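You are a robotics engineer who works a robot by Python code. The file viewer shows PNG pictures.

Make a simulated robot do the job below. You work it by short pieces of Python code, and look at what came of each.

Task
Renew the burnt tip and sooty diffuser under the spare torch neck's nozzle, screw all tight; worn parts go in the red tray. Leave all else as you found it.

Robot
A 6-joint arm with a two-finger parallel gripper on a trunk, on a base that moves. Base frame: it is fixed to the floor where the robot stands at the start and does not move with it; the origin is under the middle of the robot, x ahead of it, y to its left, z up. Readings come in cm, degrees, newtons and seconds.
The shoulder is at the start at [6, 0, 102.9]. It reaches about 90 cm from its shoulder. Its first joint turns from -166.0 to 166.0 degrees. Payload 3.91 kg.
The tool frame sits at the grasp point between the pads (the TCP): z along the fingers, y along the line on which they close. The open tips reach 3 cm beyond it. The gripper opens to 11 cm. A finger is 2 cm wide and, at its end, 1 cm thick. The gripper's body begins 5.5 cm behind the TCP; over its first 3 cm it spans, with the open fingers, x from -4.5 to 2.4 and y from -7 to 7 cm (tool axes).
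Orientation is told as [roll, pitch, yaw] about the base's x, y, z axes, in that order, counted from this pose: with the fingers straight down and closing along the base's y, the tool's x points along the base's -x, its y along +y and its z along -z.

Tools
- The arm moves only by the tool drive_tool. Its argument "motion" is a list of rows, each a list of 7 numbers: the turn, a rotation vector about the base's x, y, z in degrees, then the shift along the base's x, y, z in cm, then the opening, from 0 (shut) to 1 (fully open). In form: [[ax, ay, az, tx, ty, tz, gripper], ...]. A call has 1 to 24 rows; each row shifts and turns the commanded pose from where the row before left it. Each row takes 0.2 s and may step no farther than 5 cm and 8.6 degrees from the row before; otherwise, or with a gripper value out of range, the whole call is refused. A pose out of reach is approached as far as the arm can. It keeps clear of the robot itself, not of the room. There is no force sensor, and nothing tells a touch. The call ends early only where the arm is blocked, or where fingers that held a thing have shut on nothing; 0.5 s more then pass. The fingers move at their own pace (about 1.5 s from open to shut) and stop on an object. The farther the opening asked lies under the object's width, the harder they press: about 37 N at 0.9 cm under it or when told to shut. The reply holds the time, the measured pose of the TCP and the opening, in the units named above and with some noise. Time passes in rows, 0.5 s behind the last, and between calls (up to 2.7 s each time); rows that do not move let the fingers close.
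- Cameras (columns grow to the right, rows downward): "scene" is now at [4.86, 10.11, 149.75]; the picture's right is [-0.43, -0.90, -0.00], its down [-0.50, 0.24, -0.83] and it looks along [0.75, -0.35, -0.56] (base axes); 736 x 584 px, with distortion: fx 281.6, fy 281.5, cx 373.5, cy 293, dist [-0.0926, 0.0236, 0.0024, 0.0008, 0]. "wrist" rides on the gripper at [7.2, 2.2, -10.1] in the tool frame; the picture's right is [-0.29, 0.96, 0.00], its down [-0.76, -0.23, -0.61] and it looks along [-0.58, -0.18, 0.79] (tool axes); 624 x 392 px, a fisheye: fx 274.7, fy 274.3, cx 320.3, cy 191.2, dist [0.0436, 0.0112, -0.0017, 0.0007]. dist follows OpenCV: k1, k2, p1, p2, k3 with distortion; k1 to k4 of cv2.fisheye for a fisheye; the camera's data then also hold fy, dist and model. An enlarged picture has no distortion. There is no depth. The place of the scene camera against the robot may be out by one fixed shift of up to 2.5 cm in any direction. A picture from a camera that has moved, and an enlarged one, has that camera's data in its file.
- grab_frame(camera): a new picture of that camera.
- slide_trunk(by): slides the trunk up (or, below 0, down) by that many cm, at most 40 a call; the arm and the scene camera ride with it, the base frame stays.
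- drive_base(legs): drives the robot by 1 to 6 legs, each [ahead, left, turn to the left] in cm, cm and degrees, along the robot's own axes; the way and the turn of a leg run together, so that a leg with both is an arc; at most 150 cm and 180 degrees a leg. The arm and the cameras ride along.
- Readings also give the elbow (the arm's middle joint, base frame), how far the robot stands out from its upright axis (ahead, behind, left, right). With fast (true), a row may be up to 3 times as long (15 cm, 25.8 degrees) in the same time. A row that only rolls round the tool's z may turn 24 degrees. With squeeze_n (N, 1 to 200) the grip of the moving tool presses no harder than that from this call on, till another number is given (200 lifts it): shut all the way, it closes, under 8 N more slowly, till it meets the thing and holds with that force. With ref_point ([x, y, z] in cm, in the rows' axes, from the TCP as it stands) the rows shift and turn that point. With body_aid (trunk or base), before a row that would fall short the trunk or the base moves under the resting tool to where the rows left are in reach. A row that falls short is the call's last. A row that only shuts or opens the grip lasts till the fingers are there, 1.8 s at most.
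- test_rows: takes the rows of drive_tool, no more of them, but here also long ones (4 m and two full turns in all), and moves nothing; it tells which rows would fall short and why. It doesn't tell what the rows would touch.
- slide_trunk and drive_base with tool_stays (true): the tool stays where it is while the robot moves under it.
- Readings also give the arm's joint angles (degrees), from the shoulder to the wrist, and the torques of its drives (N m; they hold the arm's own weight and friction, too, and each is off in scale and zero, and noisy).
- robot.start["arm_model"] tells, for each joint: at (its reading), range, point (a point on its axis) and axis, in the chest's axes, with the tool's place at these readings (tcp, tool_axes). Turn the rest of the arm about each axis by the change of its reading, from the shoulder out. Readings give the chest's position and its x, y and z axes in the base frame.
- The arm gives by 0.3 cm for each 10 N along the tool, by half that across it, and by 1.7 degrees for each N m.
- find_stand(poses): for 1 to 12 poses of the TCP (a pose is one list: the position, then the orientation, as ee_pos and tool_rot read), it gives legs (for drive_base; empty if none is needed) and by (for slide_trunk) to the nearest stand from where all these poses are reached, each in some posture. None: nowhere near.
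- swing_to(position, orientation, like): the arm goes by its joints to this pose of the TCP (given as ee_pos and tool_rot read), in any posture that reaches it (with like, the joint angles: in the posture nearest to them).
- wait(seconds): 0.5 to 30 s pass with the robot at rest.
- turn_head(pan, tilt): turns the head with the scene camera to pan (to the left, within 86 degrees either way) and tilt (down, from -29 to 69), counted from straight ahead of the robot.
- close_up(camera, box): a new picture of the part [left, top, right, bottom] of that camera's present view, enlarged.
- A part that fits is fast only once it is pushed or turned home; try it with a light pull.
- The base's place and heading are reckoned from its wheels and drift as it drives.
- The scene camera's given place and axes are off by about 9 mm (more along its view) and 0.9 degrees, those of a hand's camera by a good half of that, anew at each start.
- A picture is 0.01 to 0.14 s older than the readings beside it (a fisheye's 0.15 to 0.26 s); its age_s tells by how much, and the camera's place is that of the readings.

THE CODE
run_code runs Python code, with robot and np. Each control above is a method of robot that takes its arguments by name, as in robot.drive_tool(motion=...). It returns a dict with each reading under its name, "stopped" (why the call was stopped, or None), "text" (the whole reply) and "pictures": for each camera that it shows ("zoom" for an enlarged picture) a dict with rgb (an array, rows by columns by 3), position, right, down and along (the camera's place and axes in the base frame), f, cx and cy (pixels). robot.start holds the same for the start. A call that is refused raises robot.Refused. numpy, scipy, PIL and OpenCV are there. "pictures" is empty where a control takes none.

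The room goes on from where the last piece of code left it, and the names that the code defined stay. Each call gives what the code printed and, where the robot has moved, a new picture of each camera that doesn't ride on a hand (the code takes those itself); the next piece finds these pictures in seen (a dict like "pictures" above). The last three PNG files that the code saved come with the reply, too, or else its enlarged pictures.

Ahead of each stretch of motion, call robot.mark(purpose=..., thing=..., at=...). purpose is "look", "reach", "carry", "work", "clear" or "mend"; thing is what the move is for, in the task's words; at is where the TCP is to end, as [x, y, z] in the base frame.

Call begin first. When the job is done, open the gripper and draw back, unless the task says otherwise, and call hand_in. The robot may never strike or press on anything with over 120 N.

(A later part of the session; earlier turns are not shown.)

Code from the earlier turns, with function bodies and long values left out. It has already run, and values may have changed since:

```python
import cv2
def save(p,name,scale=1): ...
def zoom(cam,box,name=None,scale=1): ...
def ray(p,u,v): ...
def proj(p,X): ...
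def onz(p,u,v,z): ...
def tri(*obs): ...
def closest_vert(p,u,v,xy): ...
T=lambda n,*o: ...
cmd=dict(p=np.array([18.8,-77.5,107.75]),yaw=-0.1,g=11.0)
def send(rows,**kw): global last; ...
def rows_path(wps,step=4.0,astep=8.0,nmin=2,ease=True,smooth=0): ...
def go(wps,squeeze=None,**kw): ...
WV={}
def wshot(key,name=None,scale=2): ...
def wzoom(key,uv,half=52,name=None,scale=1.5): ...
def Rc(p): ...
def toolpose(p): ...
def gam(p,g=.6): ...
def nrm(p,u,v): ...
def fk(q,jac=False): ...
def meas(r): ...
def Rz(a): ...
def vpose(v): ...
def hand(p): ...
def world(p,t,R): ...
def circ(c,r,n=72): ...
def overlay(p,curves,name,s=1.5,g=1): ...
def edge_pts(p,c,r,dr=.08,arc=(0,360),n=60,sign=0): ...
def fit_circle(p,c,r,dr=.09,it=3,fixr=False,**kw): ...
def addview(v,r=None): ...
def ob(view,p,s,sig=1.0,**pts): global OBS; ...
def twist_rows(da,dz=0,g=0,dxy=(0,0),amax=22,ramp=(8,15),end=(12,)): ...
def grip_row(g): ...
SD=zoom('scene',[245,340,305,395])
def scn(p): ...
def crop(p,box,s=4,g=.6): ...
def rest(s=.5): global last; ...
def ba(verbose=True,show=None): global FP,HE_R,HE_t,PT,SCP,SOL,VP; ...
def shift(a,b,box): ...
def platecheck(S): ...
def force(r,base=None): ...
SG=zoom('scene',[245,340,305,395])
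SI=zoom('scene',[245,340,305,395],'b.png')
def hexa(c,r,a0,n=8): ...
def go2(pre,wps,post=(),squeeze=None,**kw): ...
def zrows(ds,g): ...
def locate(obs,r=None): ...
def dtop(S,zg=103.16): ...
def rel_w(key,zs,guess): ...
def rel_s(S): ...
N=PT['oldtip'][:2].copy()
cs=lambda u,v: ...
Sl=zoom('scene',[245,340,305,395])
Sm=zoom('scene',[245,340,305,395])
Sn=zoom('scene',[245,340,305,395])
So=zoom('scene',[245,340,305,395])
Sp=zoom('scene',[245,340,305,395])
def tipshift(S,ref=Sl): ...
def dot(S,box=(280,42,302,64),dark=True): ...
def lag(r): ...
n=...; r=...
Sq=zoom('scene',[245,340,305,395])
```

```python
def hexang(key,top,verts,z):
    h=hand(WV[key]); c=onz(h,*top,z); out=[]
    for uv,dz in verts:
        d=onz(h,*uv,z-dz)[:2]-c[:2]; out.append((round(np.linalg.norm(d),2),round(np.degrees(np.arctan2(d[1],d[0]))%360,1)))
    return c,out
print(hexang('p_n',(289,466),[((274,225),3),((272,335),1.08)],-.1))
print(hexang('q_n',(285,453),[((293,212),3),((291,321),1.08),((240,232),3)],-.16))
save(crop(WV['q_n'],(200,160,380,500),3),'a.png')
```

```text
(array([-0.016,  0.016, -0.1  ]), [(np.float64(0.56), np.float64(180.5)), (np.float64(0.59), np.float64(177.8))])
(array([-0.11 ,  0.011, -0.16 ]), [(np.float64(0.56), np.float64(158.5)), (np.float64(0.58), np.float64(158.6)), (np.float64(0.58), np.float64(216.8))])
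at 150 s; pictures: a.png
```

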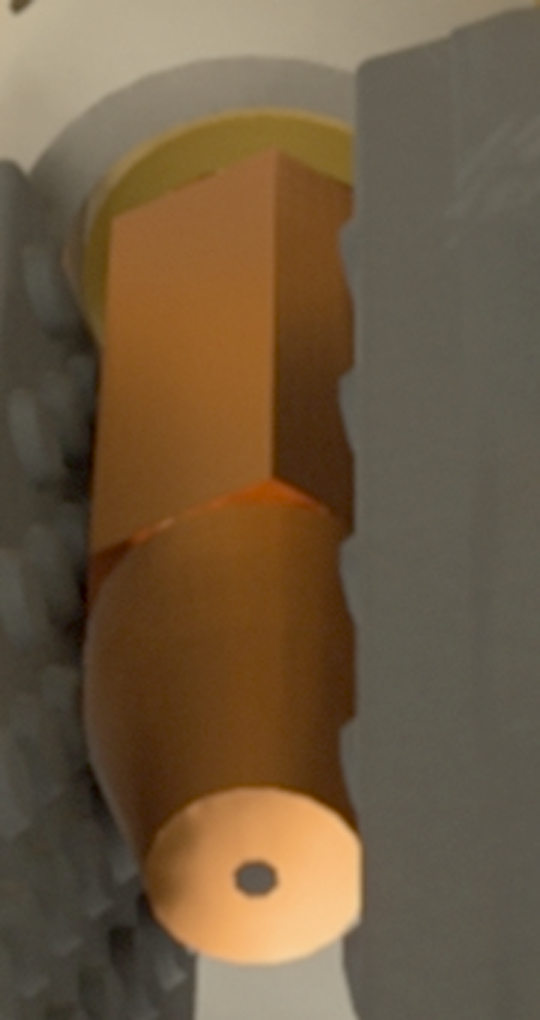

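```python
robot.mark(purpose='clear',thing='new tip',at=[53.02,-25.5,111])
r=send(grip_row(2.4))
robot.mark(purpose='reach',thing='nozzle',at=[45.0,-46.03,91.15])
r=go2(zrows((1.2,2.4),2.8),[(52.5,-27.5,112,-28,3.4),(45.6,-44,108,48,4.2),(45,-46.03,101,72,4.2),(45,-46.03,97,75,4.2)],post=zrows((-.5,-.2),4.2),smooth=2,step=4,astep=10)
rest(); addview('r')
wshot('r'); wzoom('r_n',(320,140),half=70,name='a.png')
Sr=zoom('scene',[245,340,305,395]); Sr2=zoom('scene',[338,355,398,410],'b.png')
save(np.hstack([crop(SI,(240,30,440,360),3),crop(Sr,(240,30,440,360),3)]),'c.png')
print(proj(hand(WV['r_n']),[0,0,93.75-last['ee_pos'][2]])*1.5)
```

```text
t 150.9 cmd [ 53.02 -25.5  106.66] -35.0 | ee [52.91, -25.43, 106.55] [-0.2, 0.0, -34.9] w 2.43 j7 50.8 tq [-1.7, -14.02, 0.62, -8.38, -0.15, 0.14, 0.09]  
Traceback (most recent call last):
  File "code72", line 4, in <module>
    r=go2(zrows((1.2,2.4),2.8),[(52.5,-27.5,112,-28,3.4),(45.6,-44,108,48,4.2),(45,-46.03,101,72,4.2),(45,-46.03,97,75,4.2)],post=zrows((-.5,-.2),4.2),smooth=2,step=4,astep=10)
  File "code46", line 9, in go2
    r=send(rows[i:i+24],**({'squeeze_n':squeeze} if squeeze else {}))
  File "code10", line 11, in send
    r=robot.drive_tool(motion=rows,**kw)
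Refused: row 4 steps farther than a row can; nothing moved
at 151 s; pictures: scene
```

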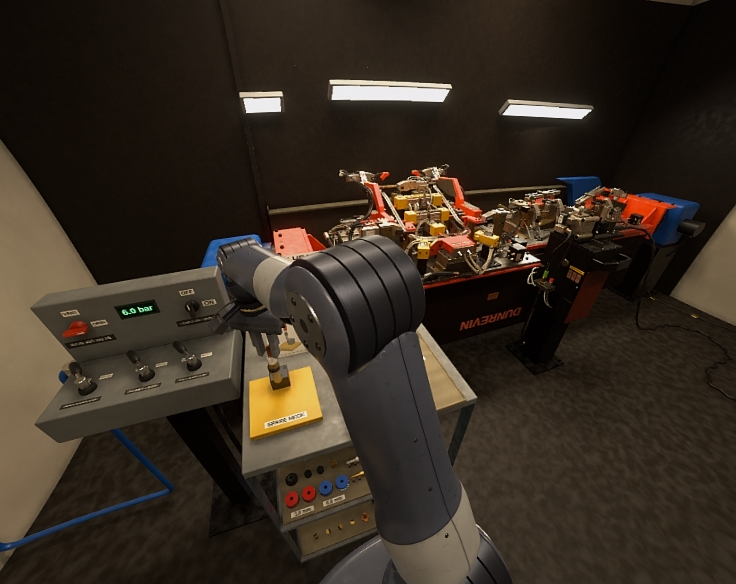

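```python
print(cmd)
r=go2(zrows((1.2,2.4),2.8),[(52.5,-27.5,112,-28,3.4),(45.6,-44,108,48,4.2),(45,-46.03,101,72,4.2),(45,-46.03,97,75,4.2)],post=zrows((-.5,-.2),4.2),smooth=2,step=4,astep=8.4)
rest(); addview('r')
wshot('r'); wzoom('r_n',(320,140),half=70,name='a.png')
Sr=zoom('scene',[245,340,305,395]); Sr2=zoom('scene',[338,355,398,410],'b.png')
save(np.hstack([crop(SI,(240,30,440,360),3),crop(Sr,(240,30,440,360),3)]),'c.png')
print(proj(hand(WV['r_n']),[0,0,93.75-last['ee_pos'][2]])*1.5)
```

```text
{'p': array([ 53.02, -25.5 , 106.66]), 'yaw': -34.99999999999997, 'g': 2.4}
t 155.1 cmd [ 45.   -46.03  96.3 ] 75.0 | ee [45.12, -46.2, 96.23] [0.1, -0.1, 74.8] w 4.14 j7 -85.6 tq [-1.07, -11.43, 0.38, -6.84, -0.13, 0.12, 0.05]  
t 155.6 | ee [45.12, -46.2, 96.24] [0.1, -0.1, 74.8] w 4.14 q [10.2, 25.2, 0.0, 96.9, 0.3, 58.0, -85.5] tq [-1.39, -12.11, 0.46, -7.1, -0.12, 0.13, 0.02]
[[445.702 674.663]]
at 156 s; pictures: scene, a.png, b.png, c.png
```

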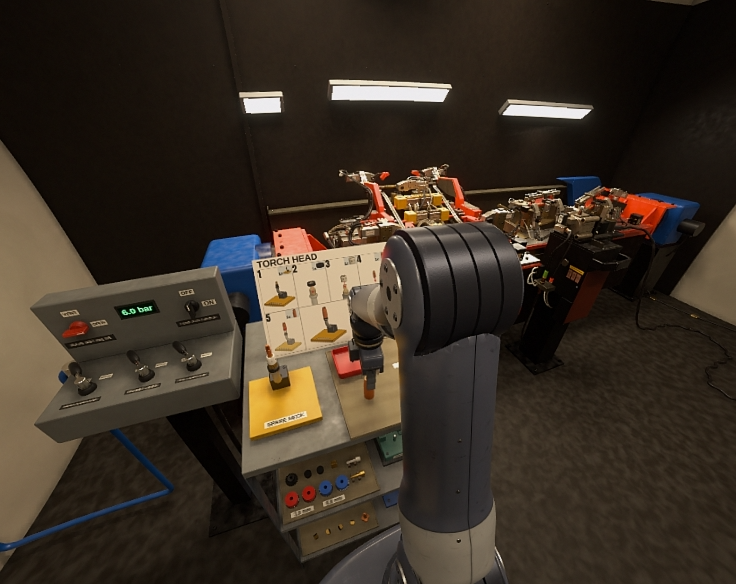

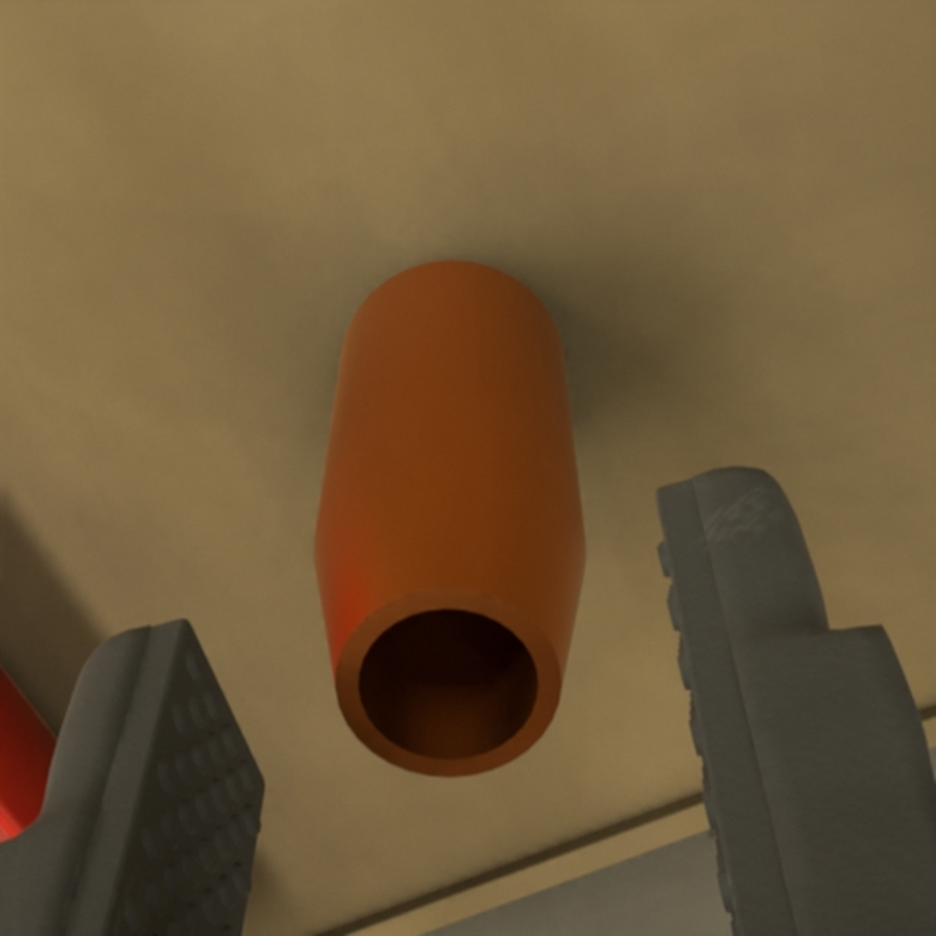

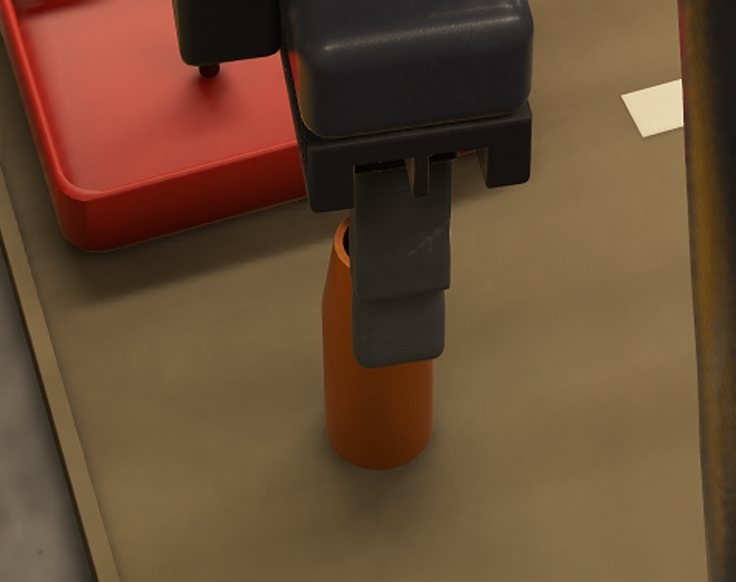

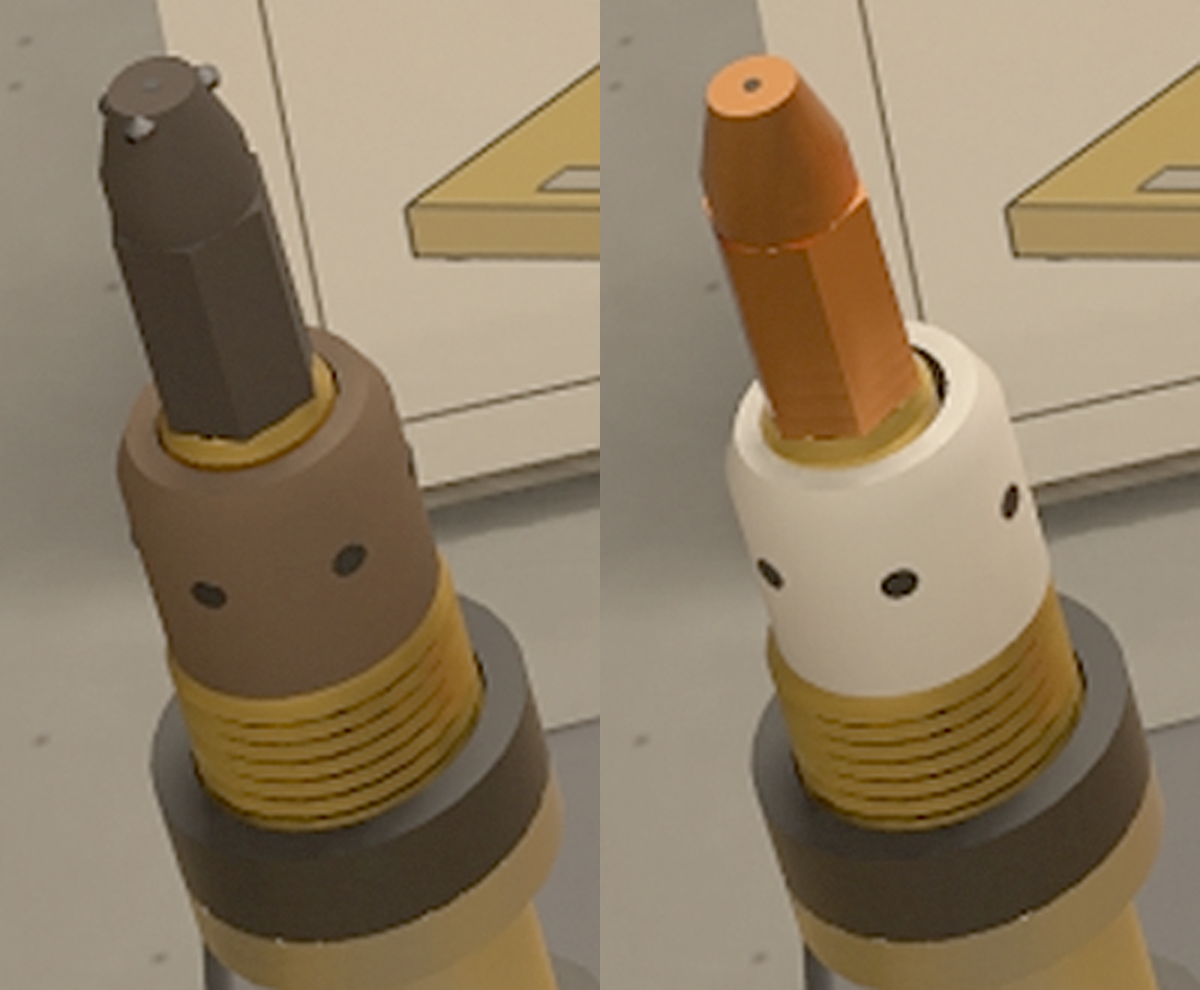

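```python
h=hand(WV['r_n']); z=93.75-last['ee_pos'][2]; c=fit_circle(h,onz(h,448/1.5,686/1.5,z),.785,sign=1); print(c, meas(last)[0]+meas(last)[1]@c[0])
r=go([(45.05,-46.03,91.2,75,3.6)],step=2.0,nmin=3); rest()
wzoom('s_n',(320,215),half=75,name='a.png'); h=hand(WV['s_n'])
def noz_in_hand(key,z=2.55,xy=(0,0)):
    h=hand(WV[key]); c,rr,e=fit_circle(h,[*xy,z],.785,dr=.15,sign=1); c,rr,e=fit_circle(h,c,rr,dr=.06,sign=1)
    return HE_t+(c-HE_t)*(.775+SOL.x[9])/rr,e
print(noz_in_hand('s_n'))
```

```text
(array([ 0.118, -0.02 , -2.49 ]), np.float64(0.7933186949142464), 0.0002830091738206253) [ 45.167 -46.086  93.75 ]
t 156.9 cmd [ 45.05 -46.03  91.2 ] 75.0 | ee [45.12, -46.07, 91.13] [0.2, 0.0, 74.8] w 3.53 j7 -85.4 tq [-1.23, -12.9, 0.36, -6.11, -0.13, 0.19, 0.03]  
t 157.4 | ee [45.11, -46.07, 91.14] [0.2, 0.0, 74.8] w 3.53 q [10.1, 30.8, 0.0, 99.5, 0.2, 49.9, -85.4] tq [-1.42, -12.41, 0.46, -6.4, -0.14, 0.16, 0.04]
(array([0.002, 0.064, 2.631]), 0.0028118777608046597)
at 157 s; pictures: scene, a.png
```

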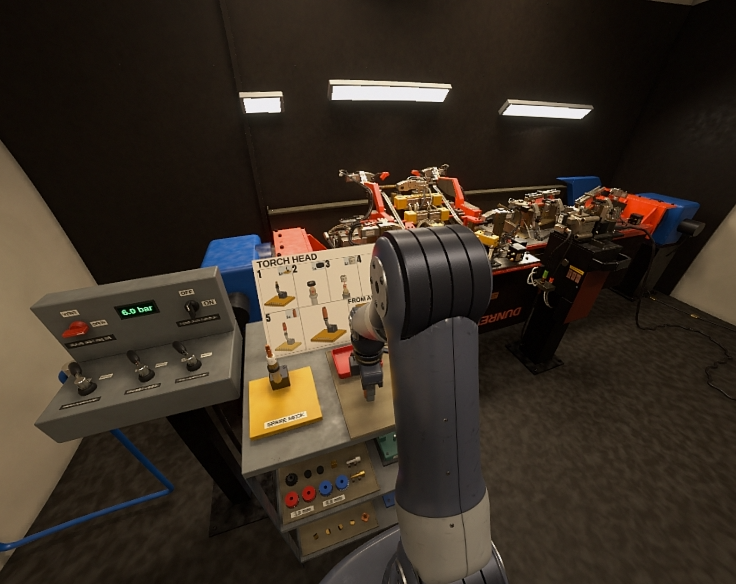

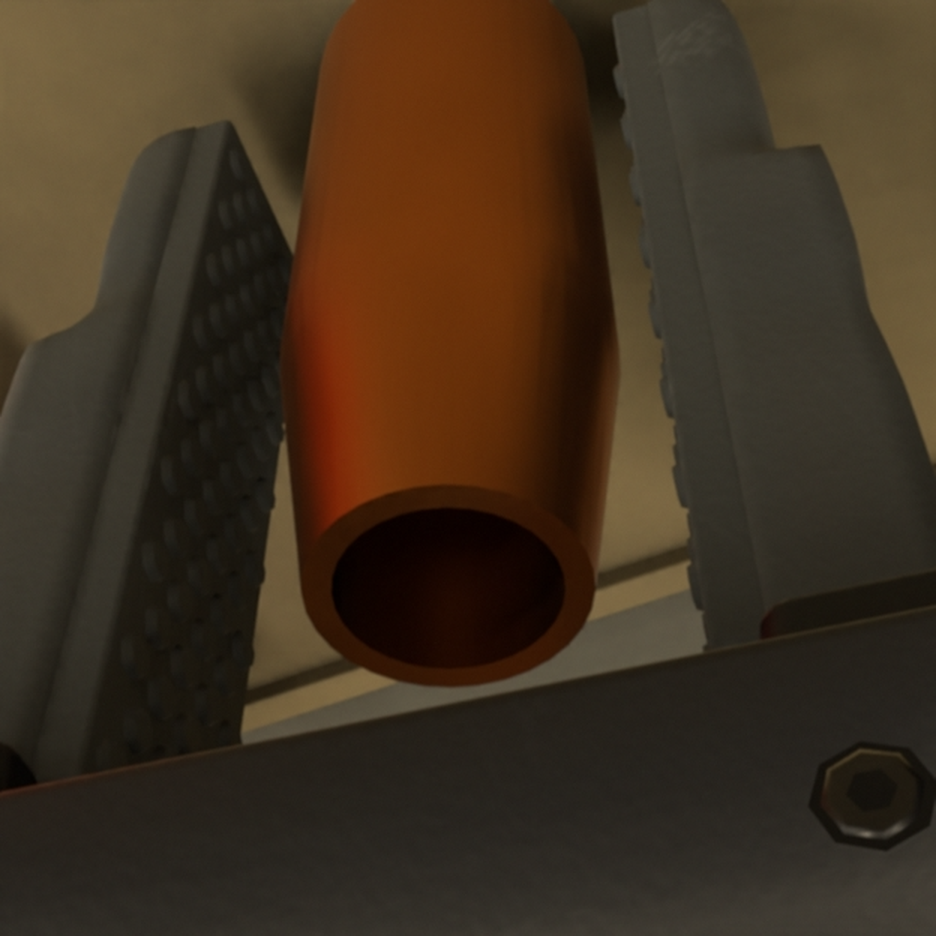

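```python
r=send(grip_row(0))
robot.mark(purpose='carry',thing='nozzle',at=[53.03,-25.52,104.5])
r=go2(zrows((.8,1.8),0),[(45.2,-45.5,101,90,0),(48,-39,113,135,0),(53.0,-25.9,114.5,181,0),(53.03,-25.53,113.5,184,0),(53.03,-25.53,112,184,0)],smooth=2,step=4,astep=8.4)
r=send(zrows((-.7,-1.1,-1.1,-.5,-.2),0))
rest()
wzoom('t_n',(320,215),half=75); wzoom('t_l',(320,125),half=60,name='a.png'); wzoom('t_b',(305,52),half=52,name='c.png'); St=zoom('scene',[240,322,305,385]); save(gam(St),'b.png',1.6)
print(noz_in_hand('t_n'))
```

```text
t 158.5 cmd [ 45.05 -46.03  91.2 ] 75.0 | ee [45.16, -46.03, 91.11] [0.2, 0.0, 74.8] w 2.59 j7 -85.3 tq [-1.9, -12.11, 0.5, -5.71, -0.04, 0.25, 0.04]  
t 162.9 cmd [ 53.03 -25.53 112.  ] 184.0 | ee [52.89, -25.47, 111.89] [0.2, -0.3, -176.0] w 2.59 j7 -168.1 tq [-1.1, -15.1, 0.39, -8.96, -0.05, 0.08, 0.0]  
t 164.2 cmd [ 53.03 -25.53 108.4 ] 184.0 | ee [53.12, -25.68, 108.33] [0.2, -0.3, -176.0] w 2.59 j7 -168.3 tq [-1.27, -14.71, 0.27, -8.72, -0.12, 0.05, 0.04]  
t 164.7 | ee [53.12, -25.68, 108.34] [0.2, -0.3, -176.0] w 2.59 q [-16.1, 30.8, 0.0, 65.7, -0.1, 83.8, -168.3] tq [-1.42, -15.18, 0.39, -9.1, -0.13, 0.13, 0.02]
(array([-0.018,  0.018,  2.654]), 0.0025213268058528193)
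at 165 s; pictures: scene, a.png, c.png, b.png
```

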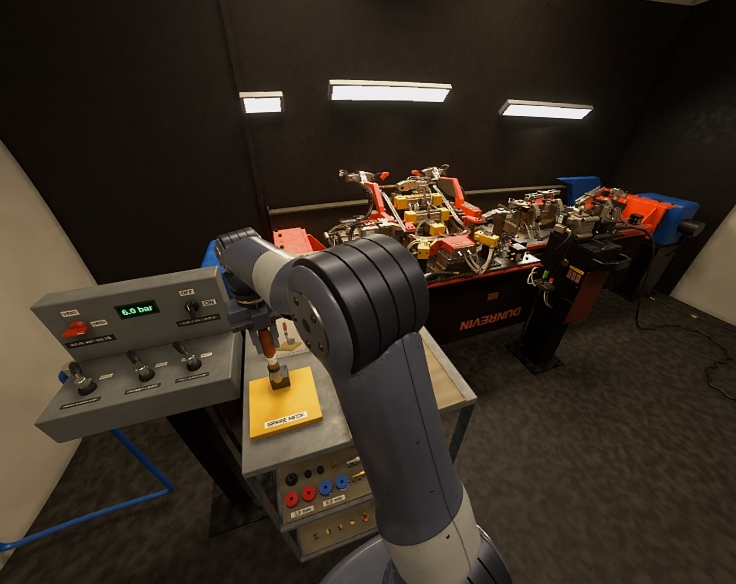

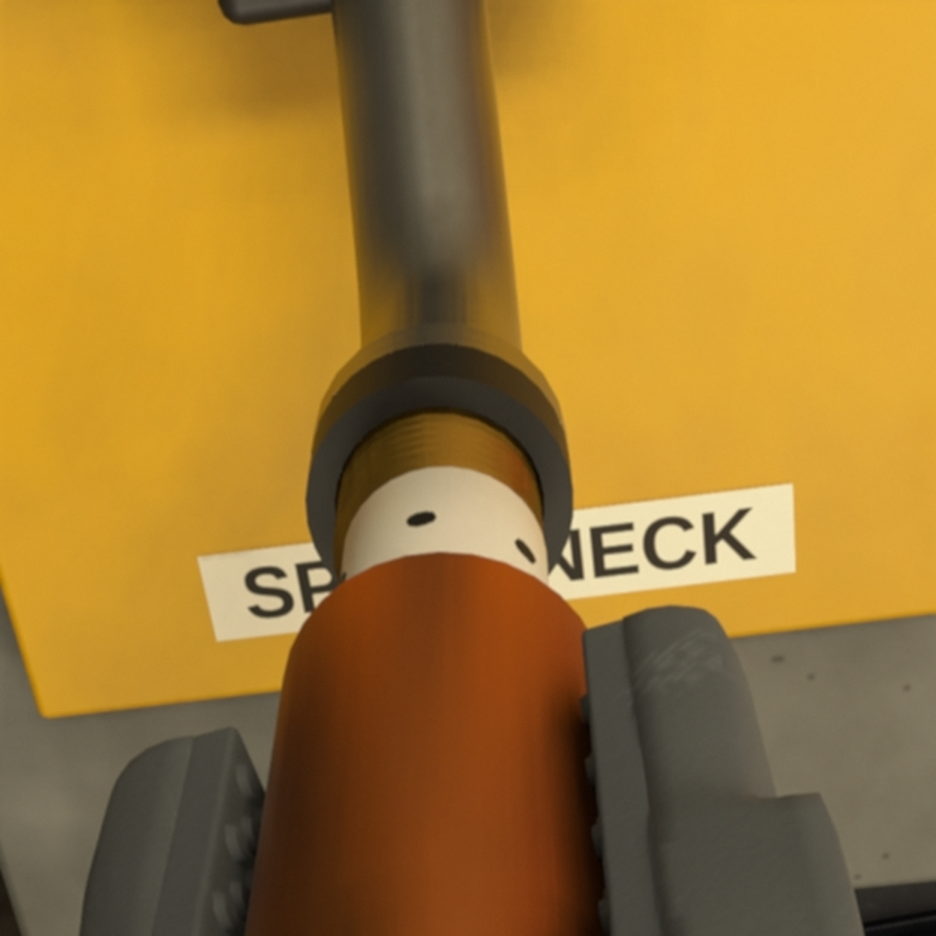

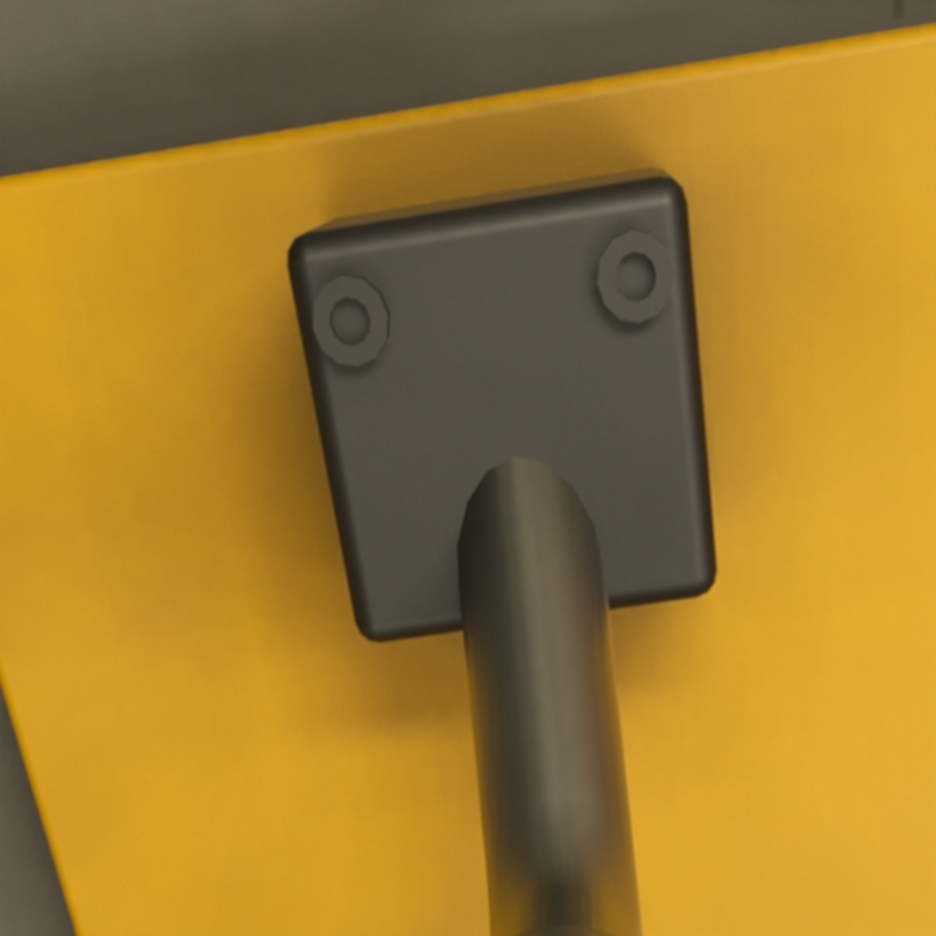

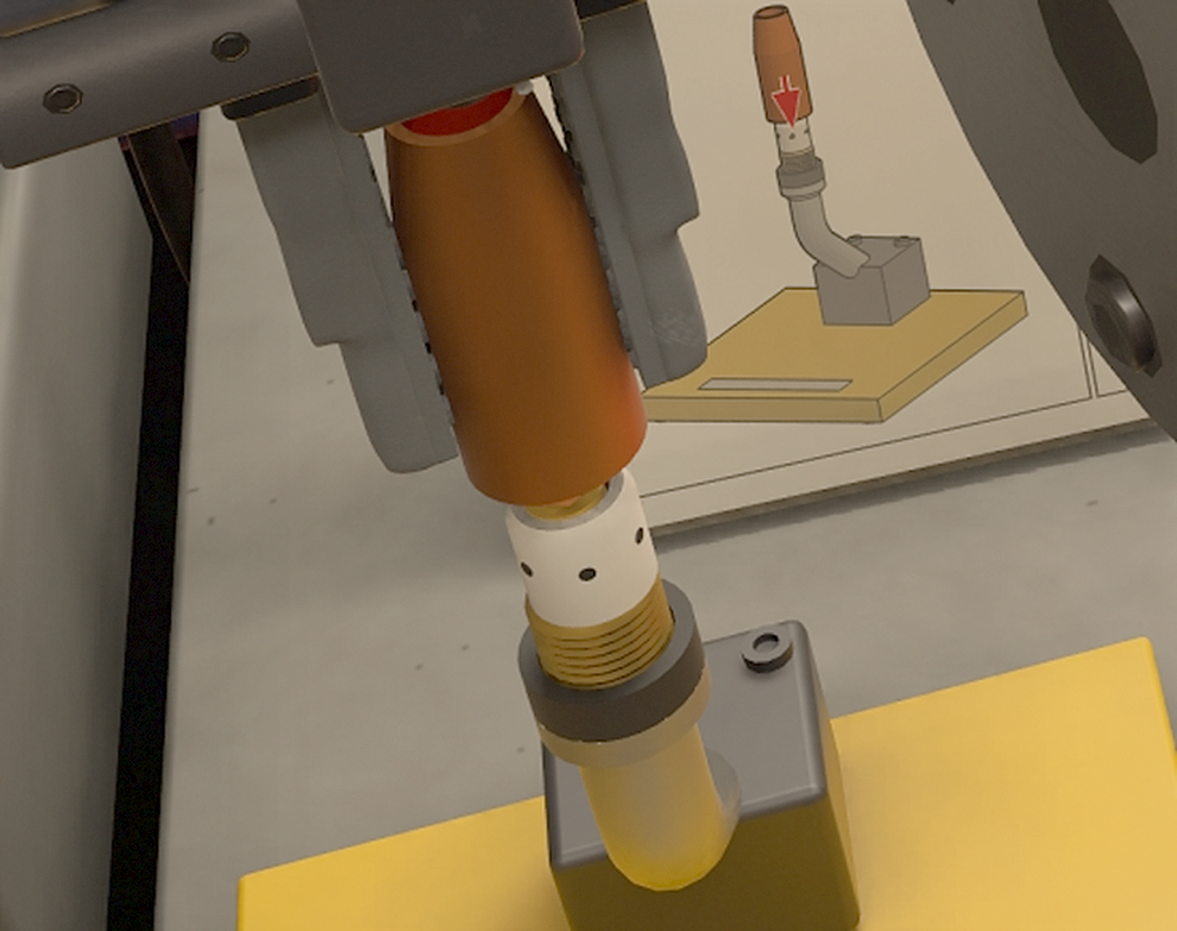

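```python
t,R=locate([(WV['t_b'],1.5,'scrL',(350,321)),(WV['t_b'],1.5,'scrR',(635,276)),(WV['t_l'],1.5,'sFL',(197,557)),(WV['t_l'],1.5,'sNL',(217,641)),(WV['t_l'],1.5,'sFR',(793,484)),(WV['t_l'],1.5,'sNR',(796,572))])
W=world(WV['t_l'],t,R); s=scn(St); zb_=t[2]-4.4
a=fit_circle(W,[*N,zb_],1.31,dr=.15,arc=(-75,50),fixr=True); b=fit_circle(s,[*N,zb_],1.31,dr=.2,arc=(110,260),fixr=True)
print(t,a,b); print(tri((W,*proj(W,a[0])[0]),(s,*proj(s,b[0])[0])),N,'top',t+R@noz_in_hand('t_n')[0])
```

```text
locate [ 0.047  0.089 -0.057  0.031 -0.037  0.092] cost 1.8
[ 53.167 -25.591 108.283] (array([ 53.141, -25.606, 103.883]), 1.31, 0.007608228987107779) (array([ 53.001, -25.457, 103.883]), 1.31, 0.07478991840627425)
(array([ 53.09 , -25.523, 103.791]), [0.07, 0.07]) [ 53.021 -25.499] top [ 53.198 -25.599 110.937]
at 165 s; pictures: none, as the robot has not moved
```

```python
robot.mark(purpose='work',thing='nozzle',at=[53.0,-25.5,104.1])
r=send([[0,0,0,-.06,.04,-.25,0]]+zrows((-.3,-.35,-.45,-.5,-.35),0))
Su=zoom('scene',[240,322,305,385]); save(gam(Su),'b.png',1.6); wzoom('u_l',(320,125),half=60,name='a.png');
```

```text
t 166.4 cmd [ 52.97 -25.49 106.2 ] 184.0 | ee [53.07, -25.49, 106.03] [0.2, -0.3, -176.0] w 2.59 j7 -168.2 tq [-1.15, -14.75, 0.53, -8.92, -0.13, 0.13, 0.02]
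at 166 s; pictures: scene, b.png, a.png
```

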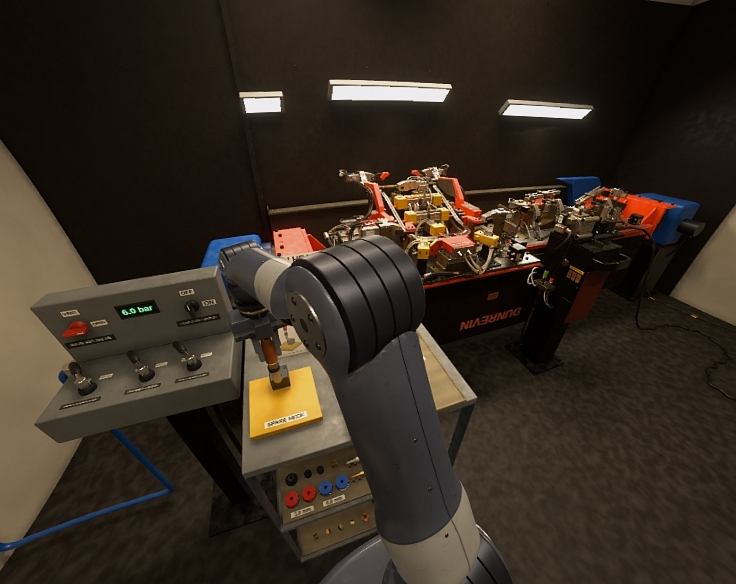

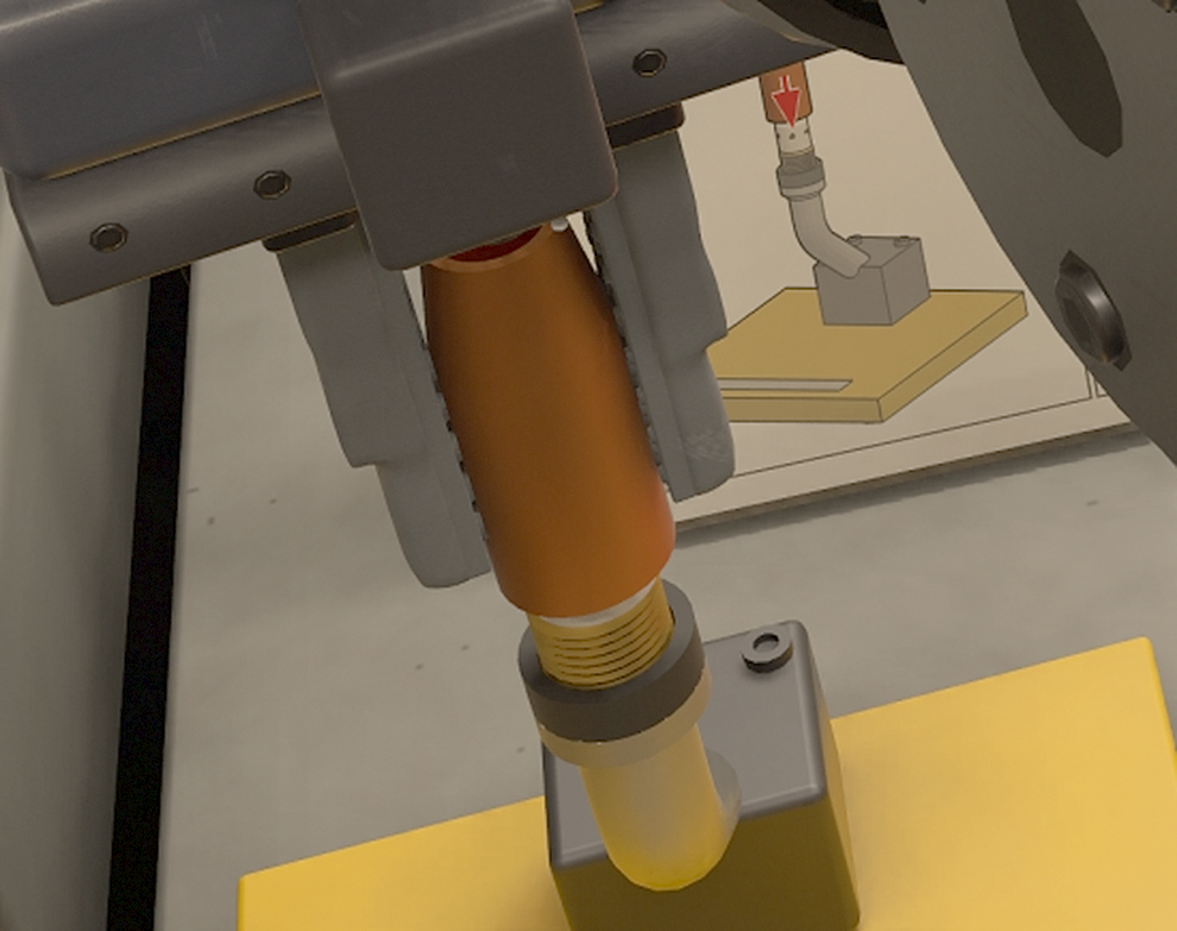

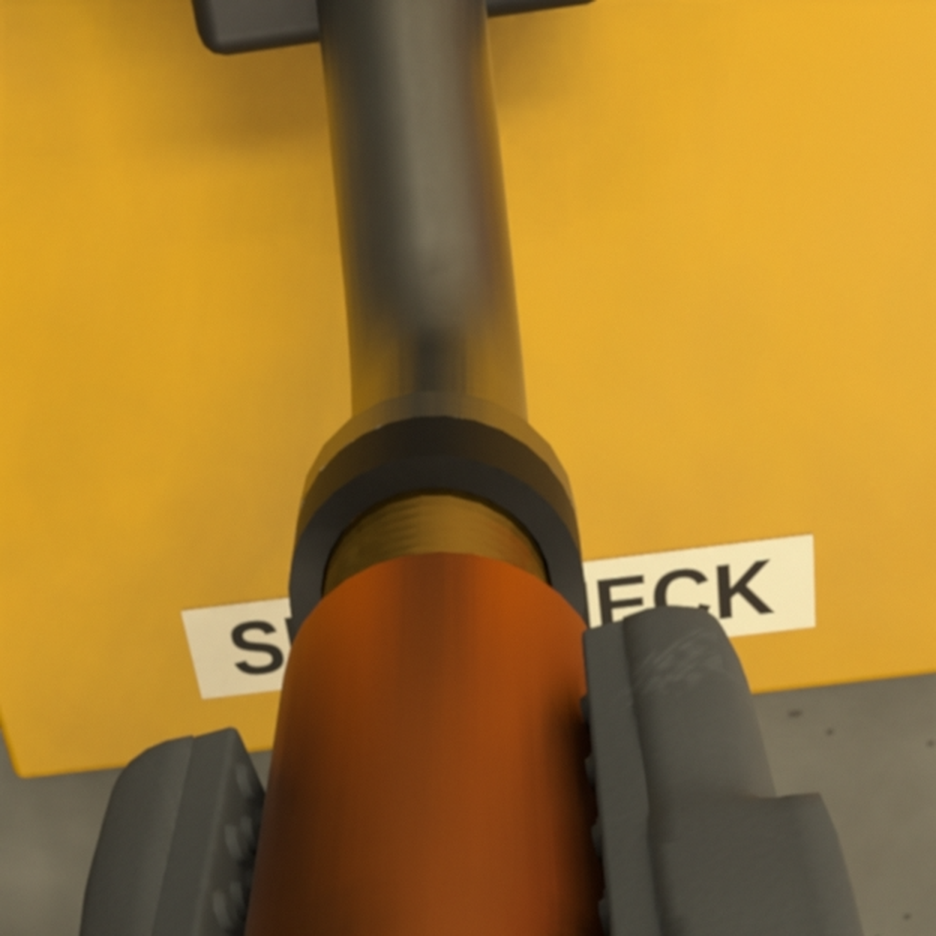

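```python
r=send([[0,0,0,-.02,.02,-.25,0]]+zrows((-.35,-.4,-.4,-.25,-.15),0))
Sv=zoom('scene',[245,340,305,395]); platecheck(Sv)
save(np.hstack([crop(SG,(280,240,440,380)),crop(Sv,(280,240,440,380))]),'c.png')
wzoom('v_n',(320,215),half=75,name='a.png'); print(noz_in_hand('v_n'))
```

```text
t 167.8 cmd [ 52.95 -25.47 104.4 ] 184.0 | ee [53.03, -25.55, 104.51] [0.0, 0.1, -176.0] w 2.59 j7 -168.3 tq [-1.01, -12.49, 0.58, -6.47, -0.35, 0.75, 0.1]  
card [ 1.58 -0.09] block [0.62 0.65] plate corner [0.27 0.8 ]
(array([-0.038,  0.018,  2.657]), 0.002895976197946848)
at 168 s; pictures: scene, c.png, a.png
```

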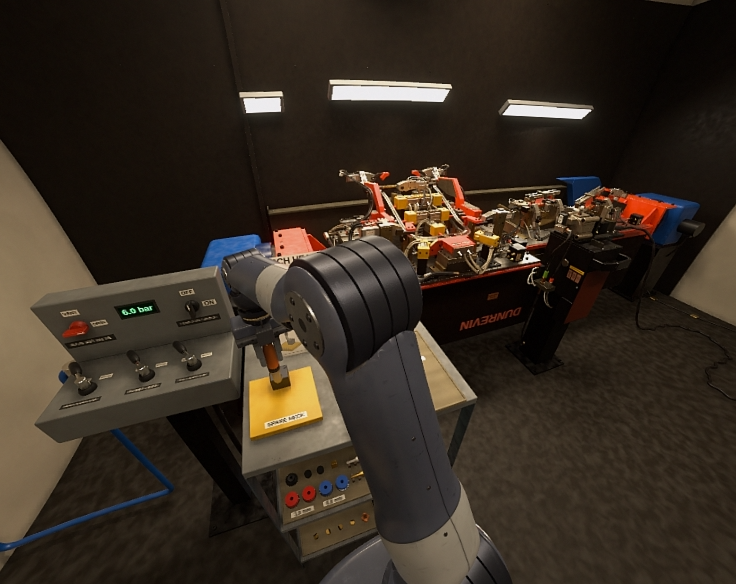

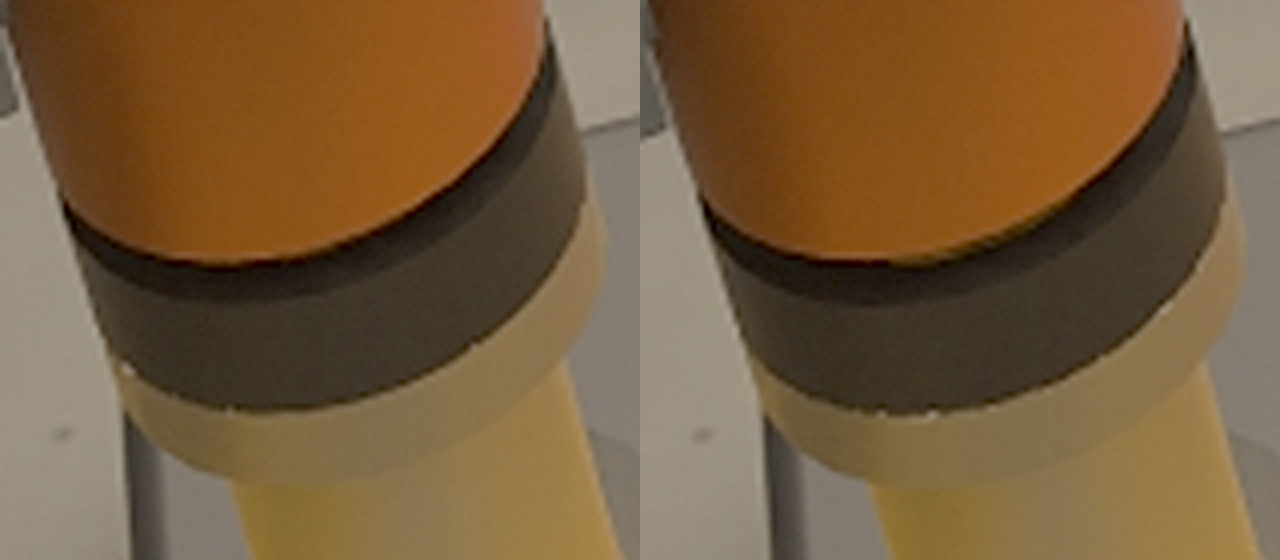

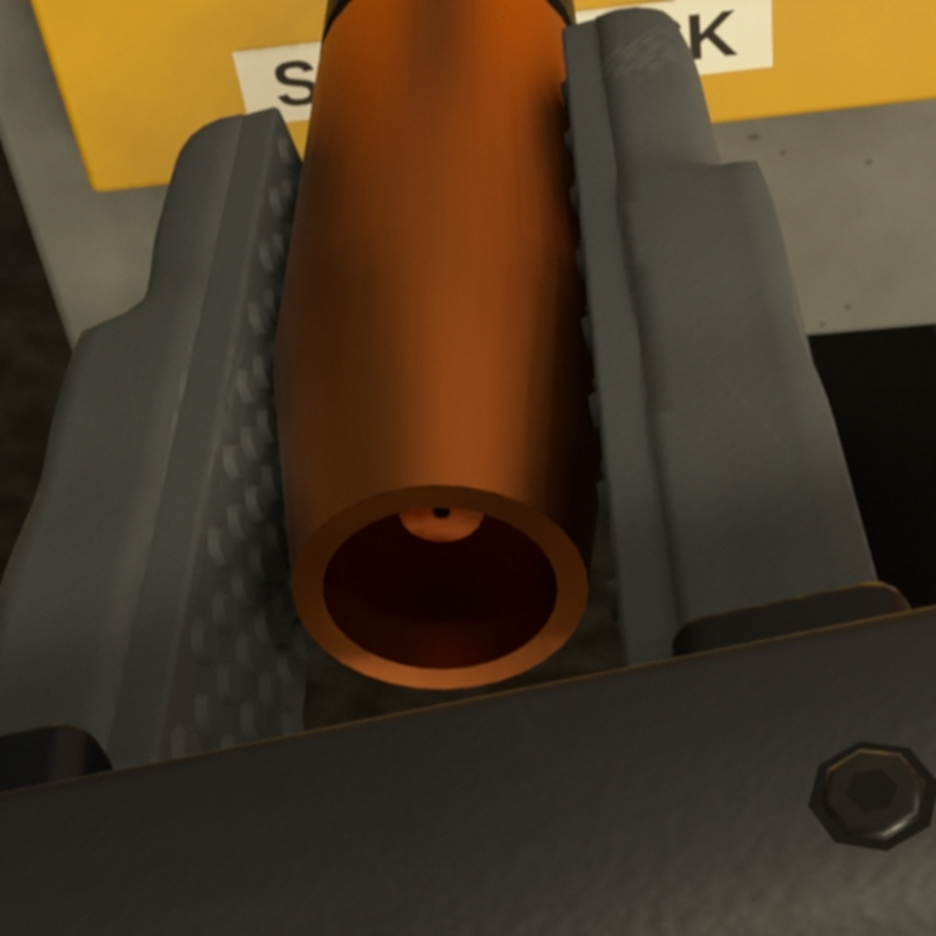

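```python
r=send(twist_rows(-336,-.19,dxy=(.06,-.03),amax=22,ramp=(5,10,16)))
Sw=zoom('scene',[245,340,305,395]); platecheck(Sw)
save(np.hstack([crop(Sv,(280,240,440,380)),crop(Sw,(280,240,440,380))]),'c.png')
```

```text
t 171.8 cmd [ 53.01 -25.5  104.21] -152.0 | ee [53.02, -25.43, 104.32] [0.1, 0.1, -151.7] w 2.59 j7 167.6 tq [-0.96, -13.38, 0.49, -5.73, -0.42, 0.22, 0.03]  
card [ 1.67 -0.5 ] block [0.17 0.42] plate corner [-0.08  0.59]
at 172 s; pictures: scene, c.png
```

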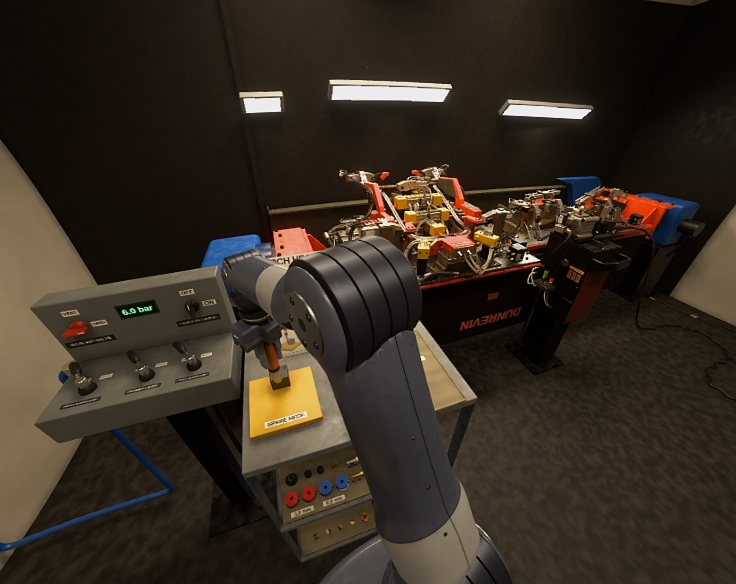

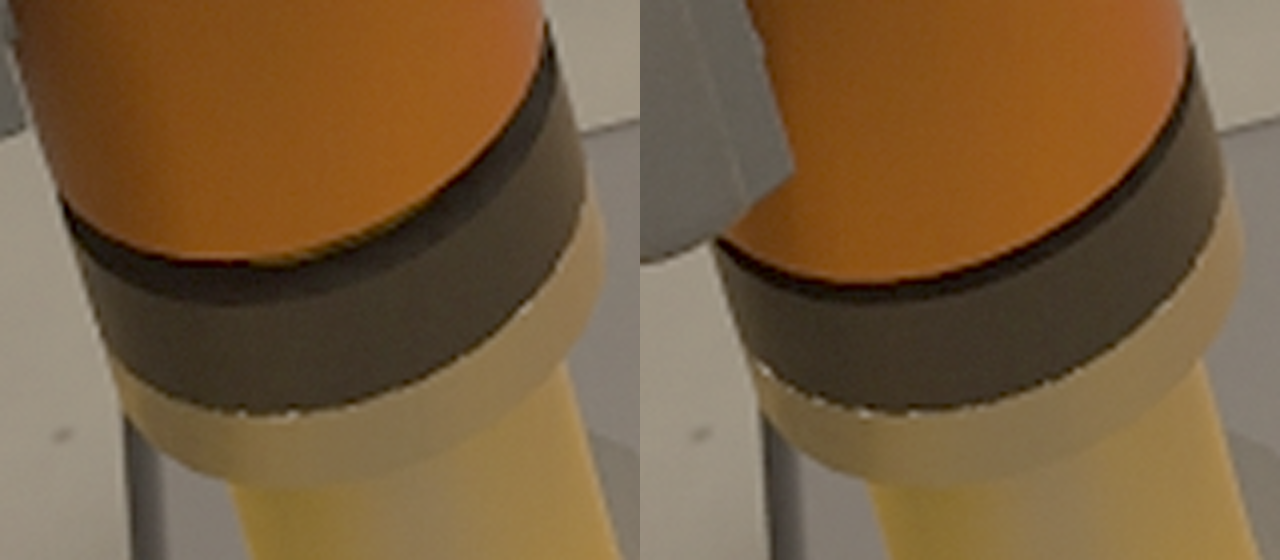

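```python
r=send(grip_row(3.6)+twist_rows(300,.2,g=3.6,amax=24,ramp=(12,)))
r=send(grip_row(0)+twist_rows(-300,-.2,amax=23))
Sx=zoom('scene',[245,340,305,395])
r=send(grip_row(3.6)+twist_rows(130,.05,g=3.6,amax=24,ramp=(12,)))
r=send(grip_row(0)+twist_rows(-76,-.06,amax=18,end=(10,5)))
n=0
while not r['stopped'] and r['joint torques'][6]<.3 and n<4:
    r=send([[0,0,-5,0,0,0,0],[0,0,-4,0,0,0,0]]); n+=1
print('turned',636-22-cmd['yaw'],'lag',lag(r))
Sy=zoom('scene',[245,340,305,395]); platecheck(Sy)
save(np.hstack([crop(SD,(280,240,440,380),3),crop(Sx,(280,240,440,380),3),crop(Sy,(280,240,440,380),3)]),'c.png')
wzoom('y_n',(320,215),half=75,name='a.png'); print(noz_in_hand('y_n'))
```

```text
t 175.4 cmd [ 53.01 -25.5  104.41] 148.0 | ee [53.04, -25.45, 104.36] [0.3, 0.0, 148.1] w 3.59 j7 -132.1 tq [-1.81, -14.33, 0.74, -8.68, -0.19, 0.18, 0.07]  
t 179.2 cmd [ 53.01 -25.5  104.21] -152.0 | ee [53.04, -25.54, 104.13] [0.0, 0.2, -152.2] w 2.58 j7 168.0 tq [-0.33, -15.12, 0.36, -9.1, -0.58, 0.58, 0.06]  
t 181.4 cmd [ 53.01 -25.5  104.26] -22.0 | ee [53.08, -25.46, 104.2] [0.0, 0.2, -21.7] w 3.61 j7 37.5 tq [-1.18, -14.72, 0.47, -8.1, -0.05, 0.24, 0.07]  
t 183.6 cmd [ 53.01 -25.5  104.2 ] -98.0 | ee [53.11, -25.35, 104.21] [-0.1, 0.0, -98.1] w 2.66 j7 114.0 tq [-1.01, -15.51, 0.68, -7.3, -0.37, 0.3, 0.05]  
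t 184.3 cmd [ 53.01 -25.5  104.2 ] -107.0 | ee [53.12, -25.35, 104.21] [0.0, 0.0, -107.1] w 2.66 j7 122.8 tq [0.86, -15.81, 0.37, -8.66, -0.89, 1.14, 0.16]  
t 185.1 cmd [ 53.01 -25.5  104.2 ] -116.0 | ee [52.94, -25.61, 104.11] [0.1, 0.0, -115.8] w 2.62 j7 131.6 tq [-0.91, -15.25, 0.3, -9.08, -0.28, -0.16, 0.15]  
t 185.9 cmd [ 53.01 -25.5  104.2 ] -125.0 | ee [52.94, -25.59, 104.11] [0.0, 0.0, -124.5] w 2.58 j7 140.4 tq [-2.76, -15.55, 0.6, -8.96, 0.29, -0.64, 0.43]  
turned 739.0 lag 0.49999999999994316
card [-0.26 -0.  ] block [-2.08  1.17] plate corner [-2.3   1.47]
(array([-0.06 ,  0.016,  2.589]), 0.0027742226605135256)
at 186 s; pictures: scene, c.png, a.png
```

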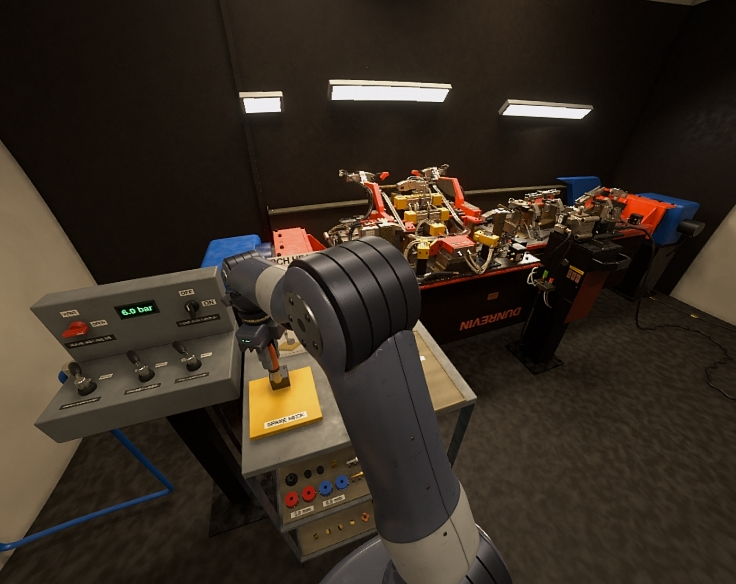

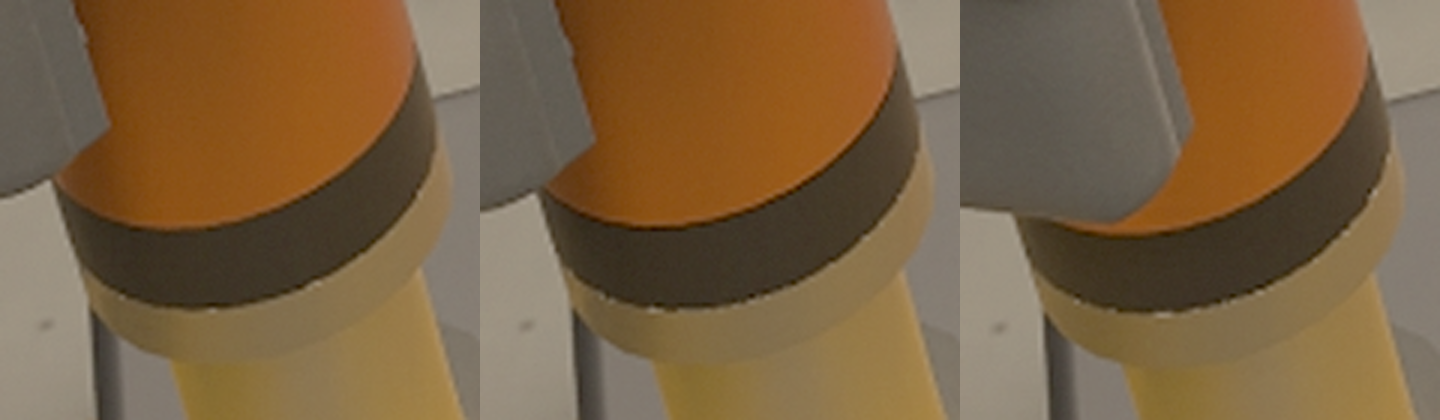

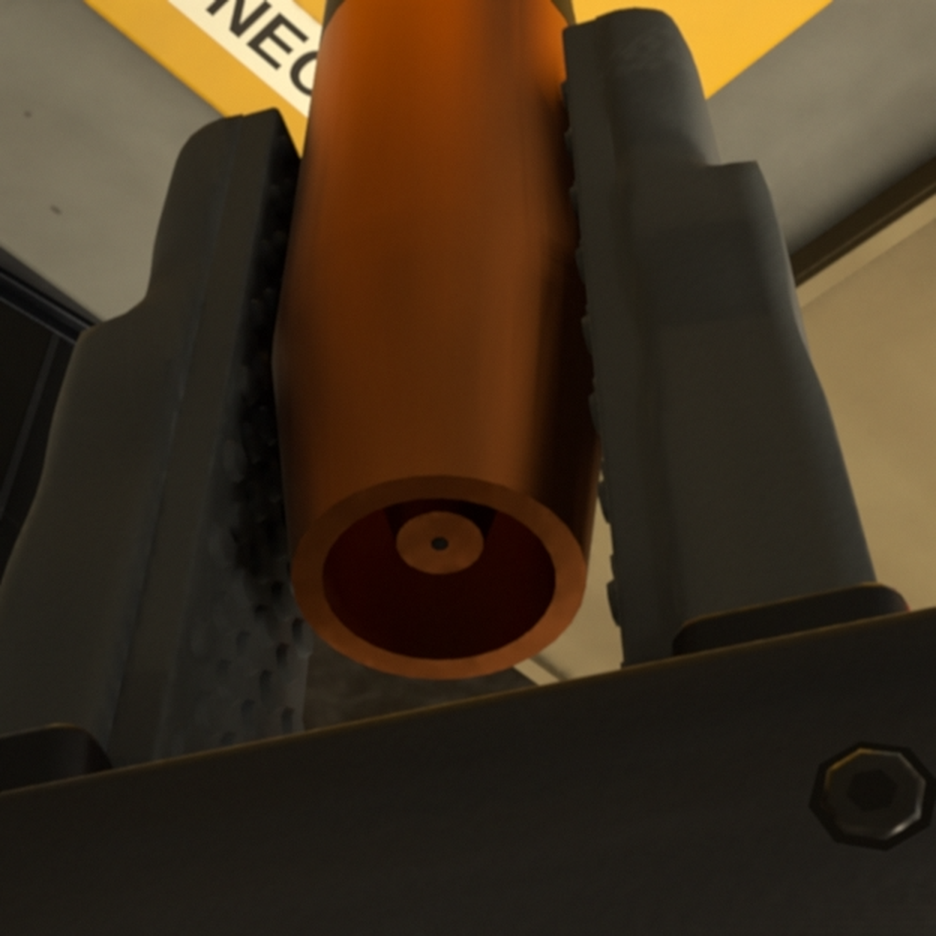

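```python
r=send([[0,0,-3,0,0,0,0],[0,0,-3,0,0,0,0]]); print('lag',lag(r))
Sz=zoom('scene',[245,340,305,395]); platecheck(Sz)
save(np.hstack([crop(SD,(280,240,440,380),3),crop(Sy,(280,240,440,380),3),crop(Sz,(280,240,440,380),3)]),'c.png')
```

```text
t 186.6 cmd [ 53.01 -25.5  104.2 ] -131.0 | ee [52.95, -25.43, 104.09] [0.0, -0.3, -130.1] w 2.59 j7 146.1 tq [-2.02, -16.19, 0.56, -9.53, 0.35, -0.28, 0.64]  
lag 0.8999999999999488
card [-0.85  0.31] block [-1.08  0.86] plate corner [-1.02  1.04]
at 187 s; pictures: scene, c.png
```

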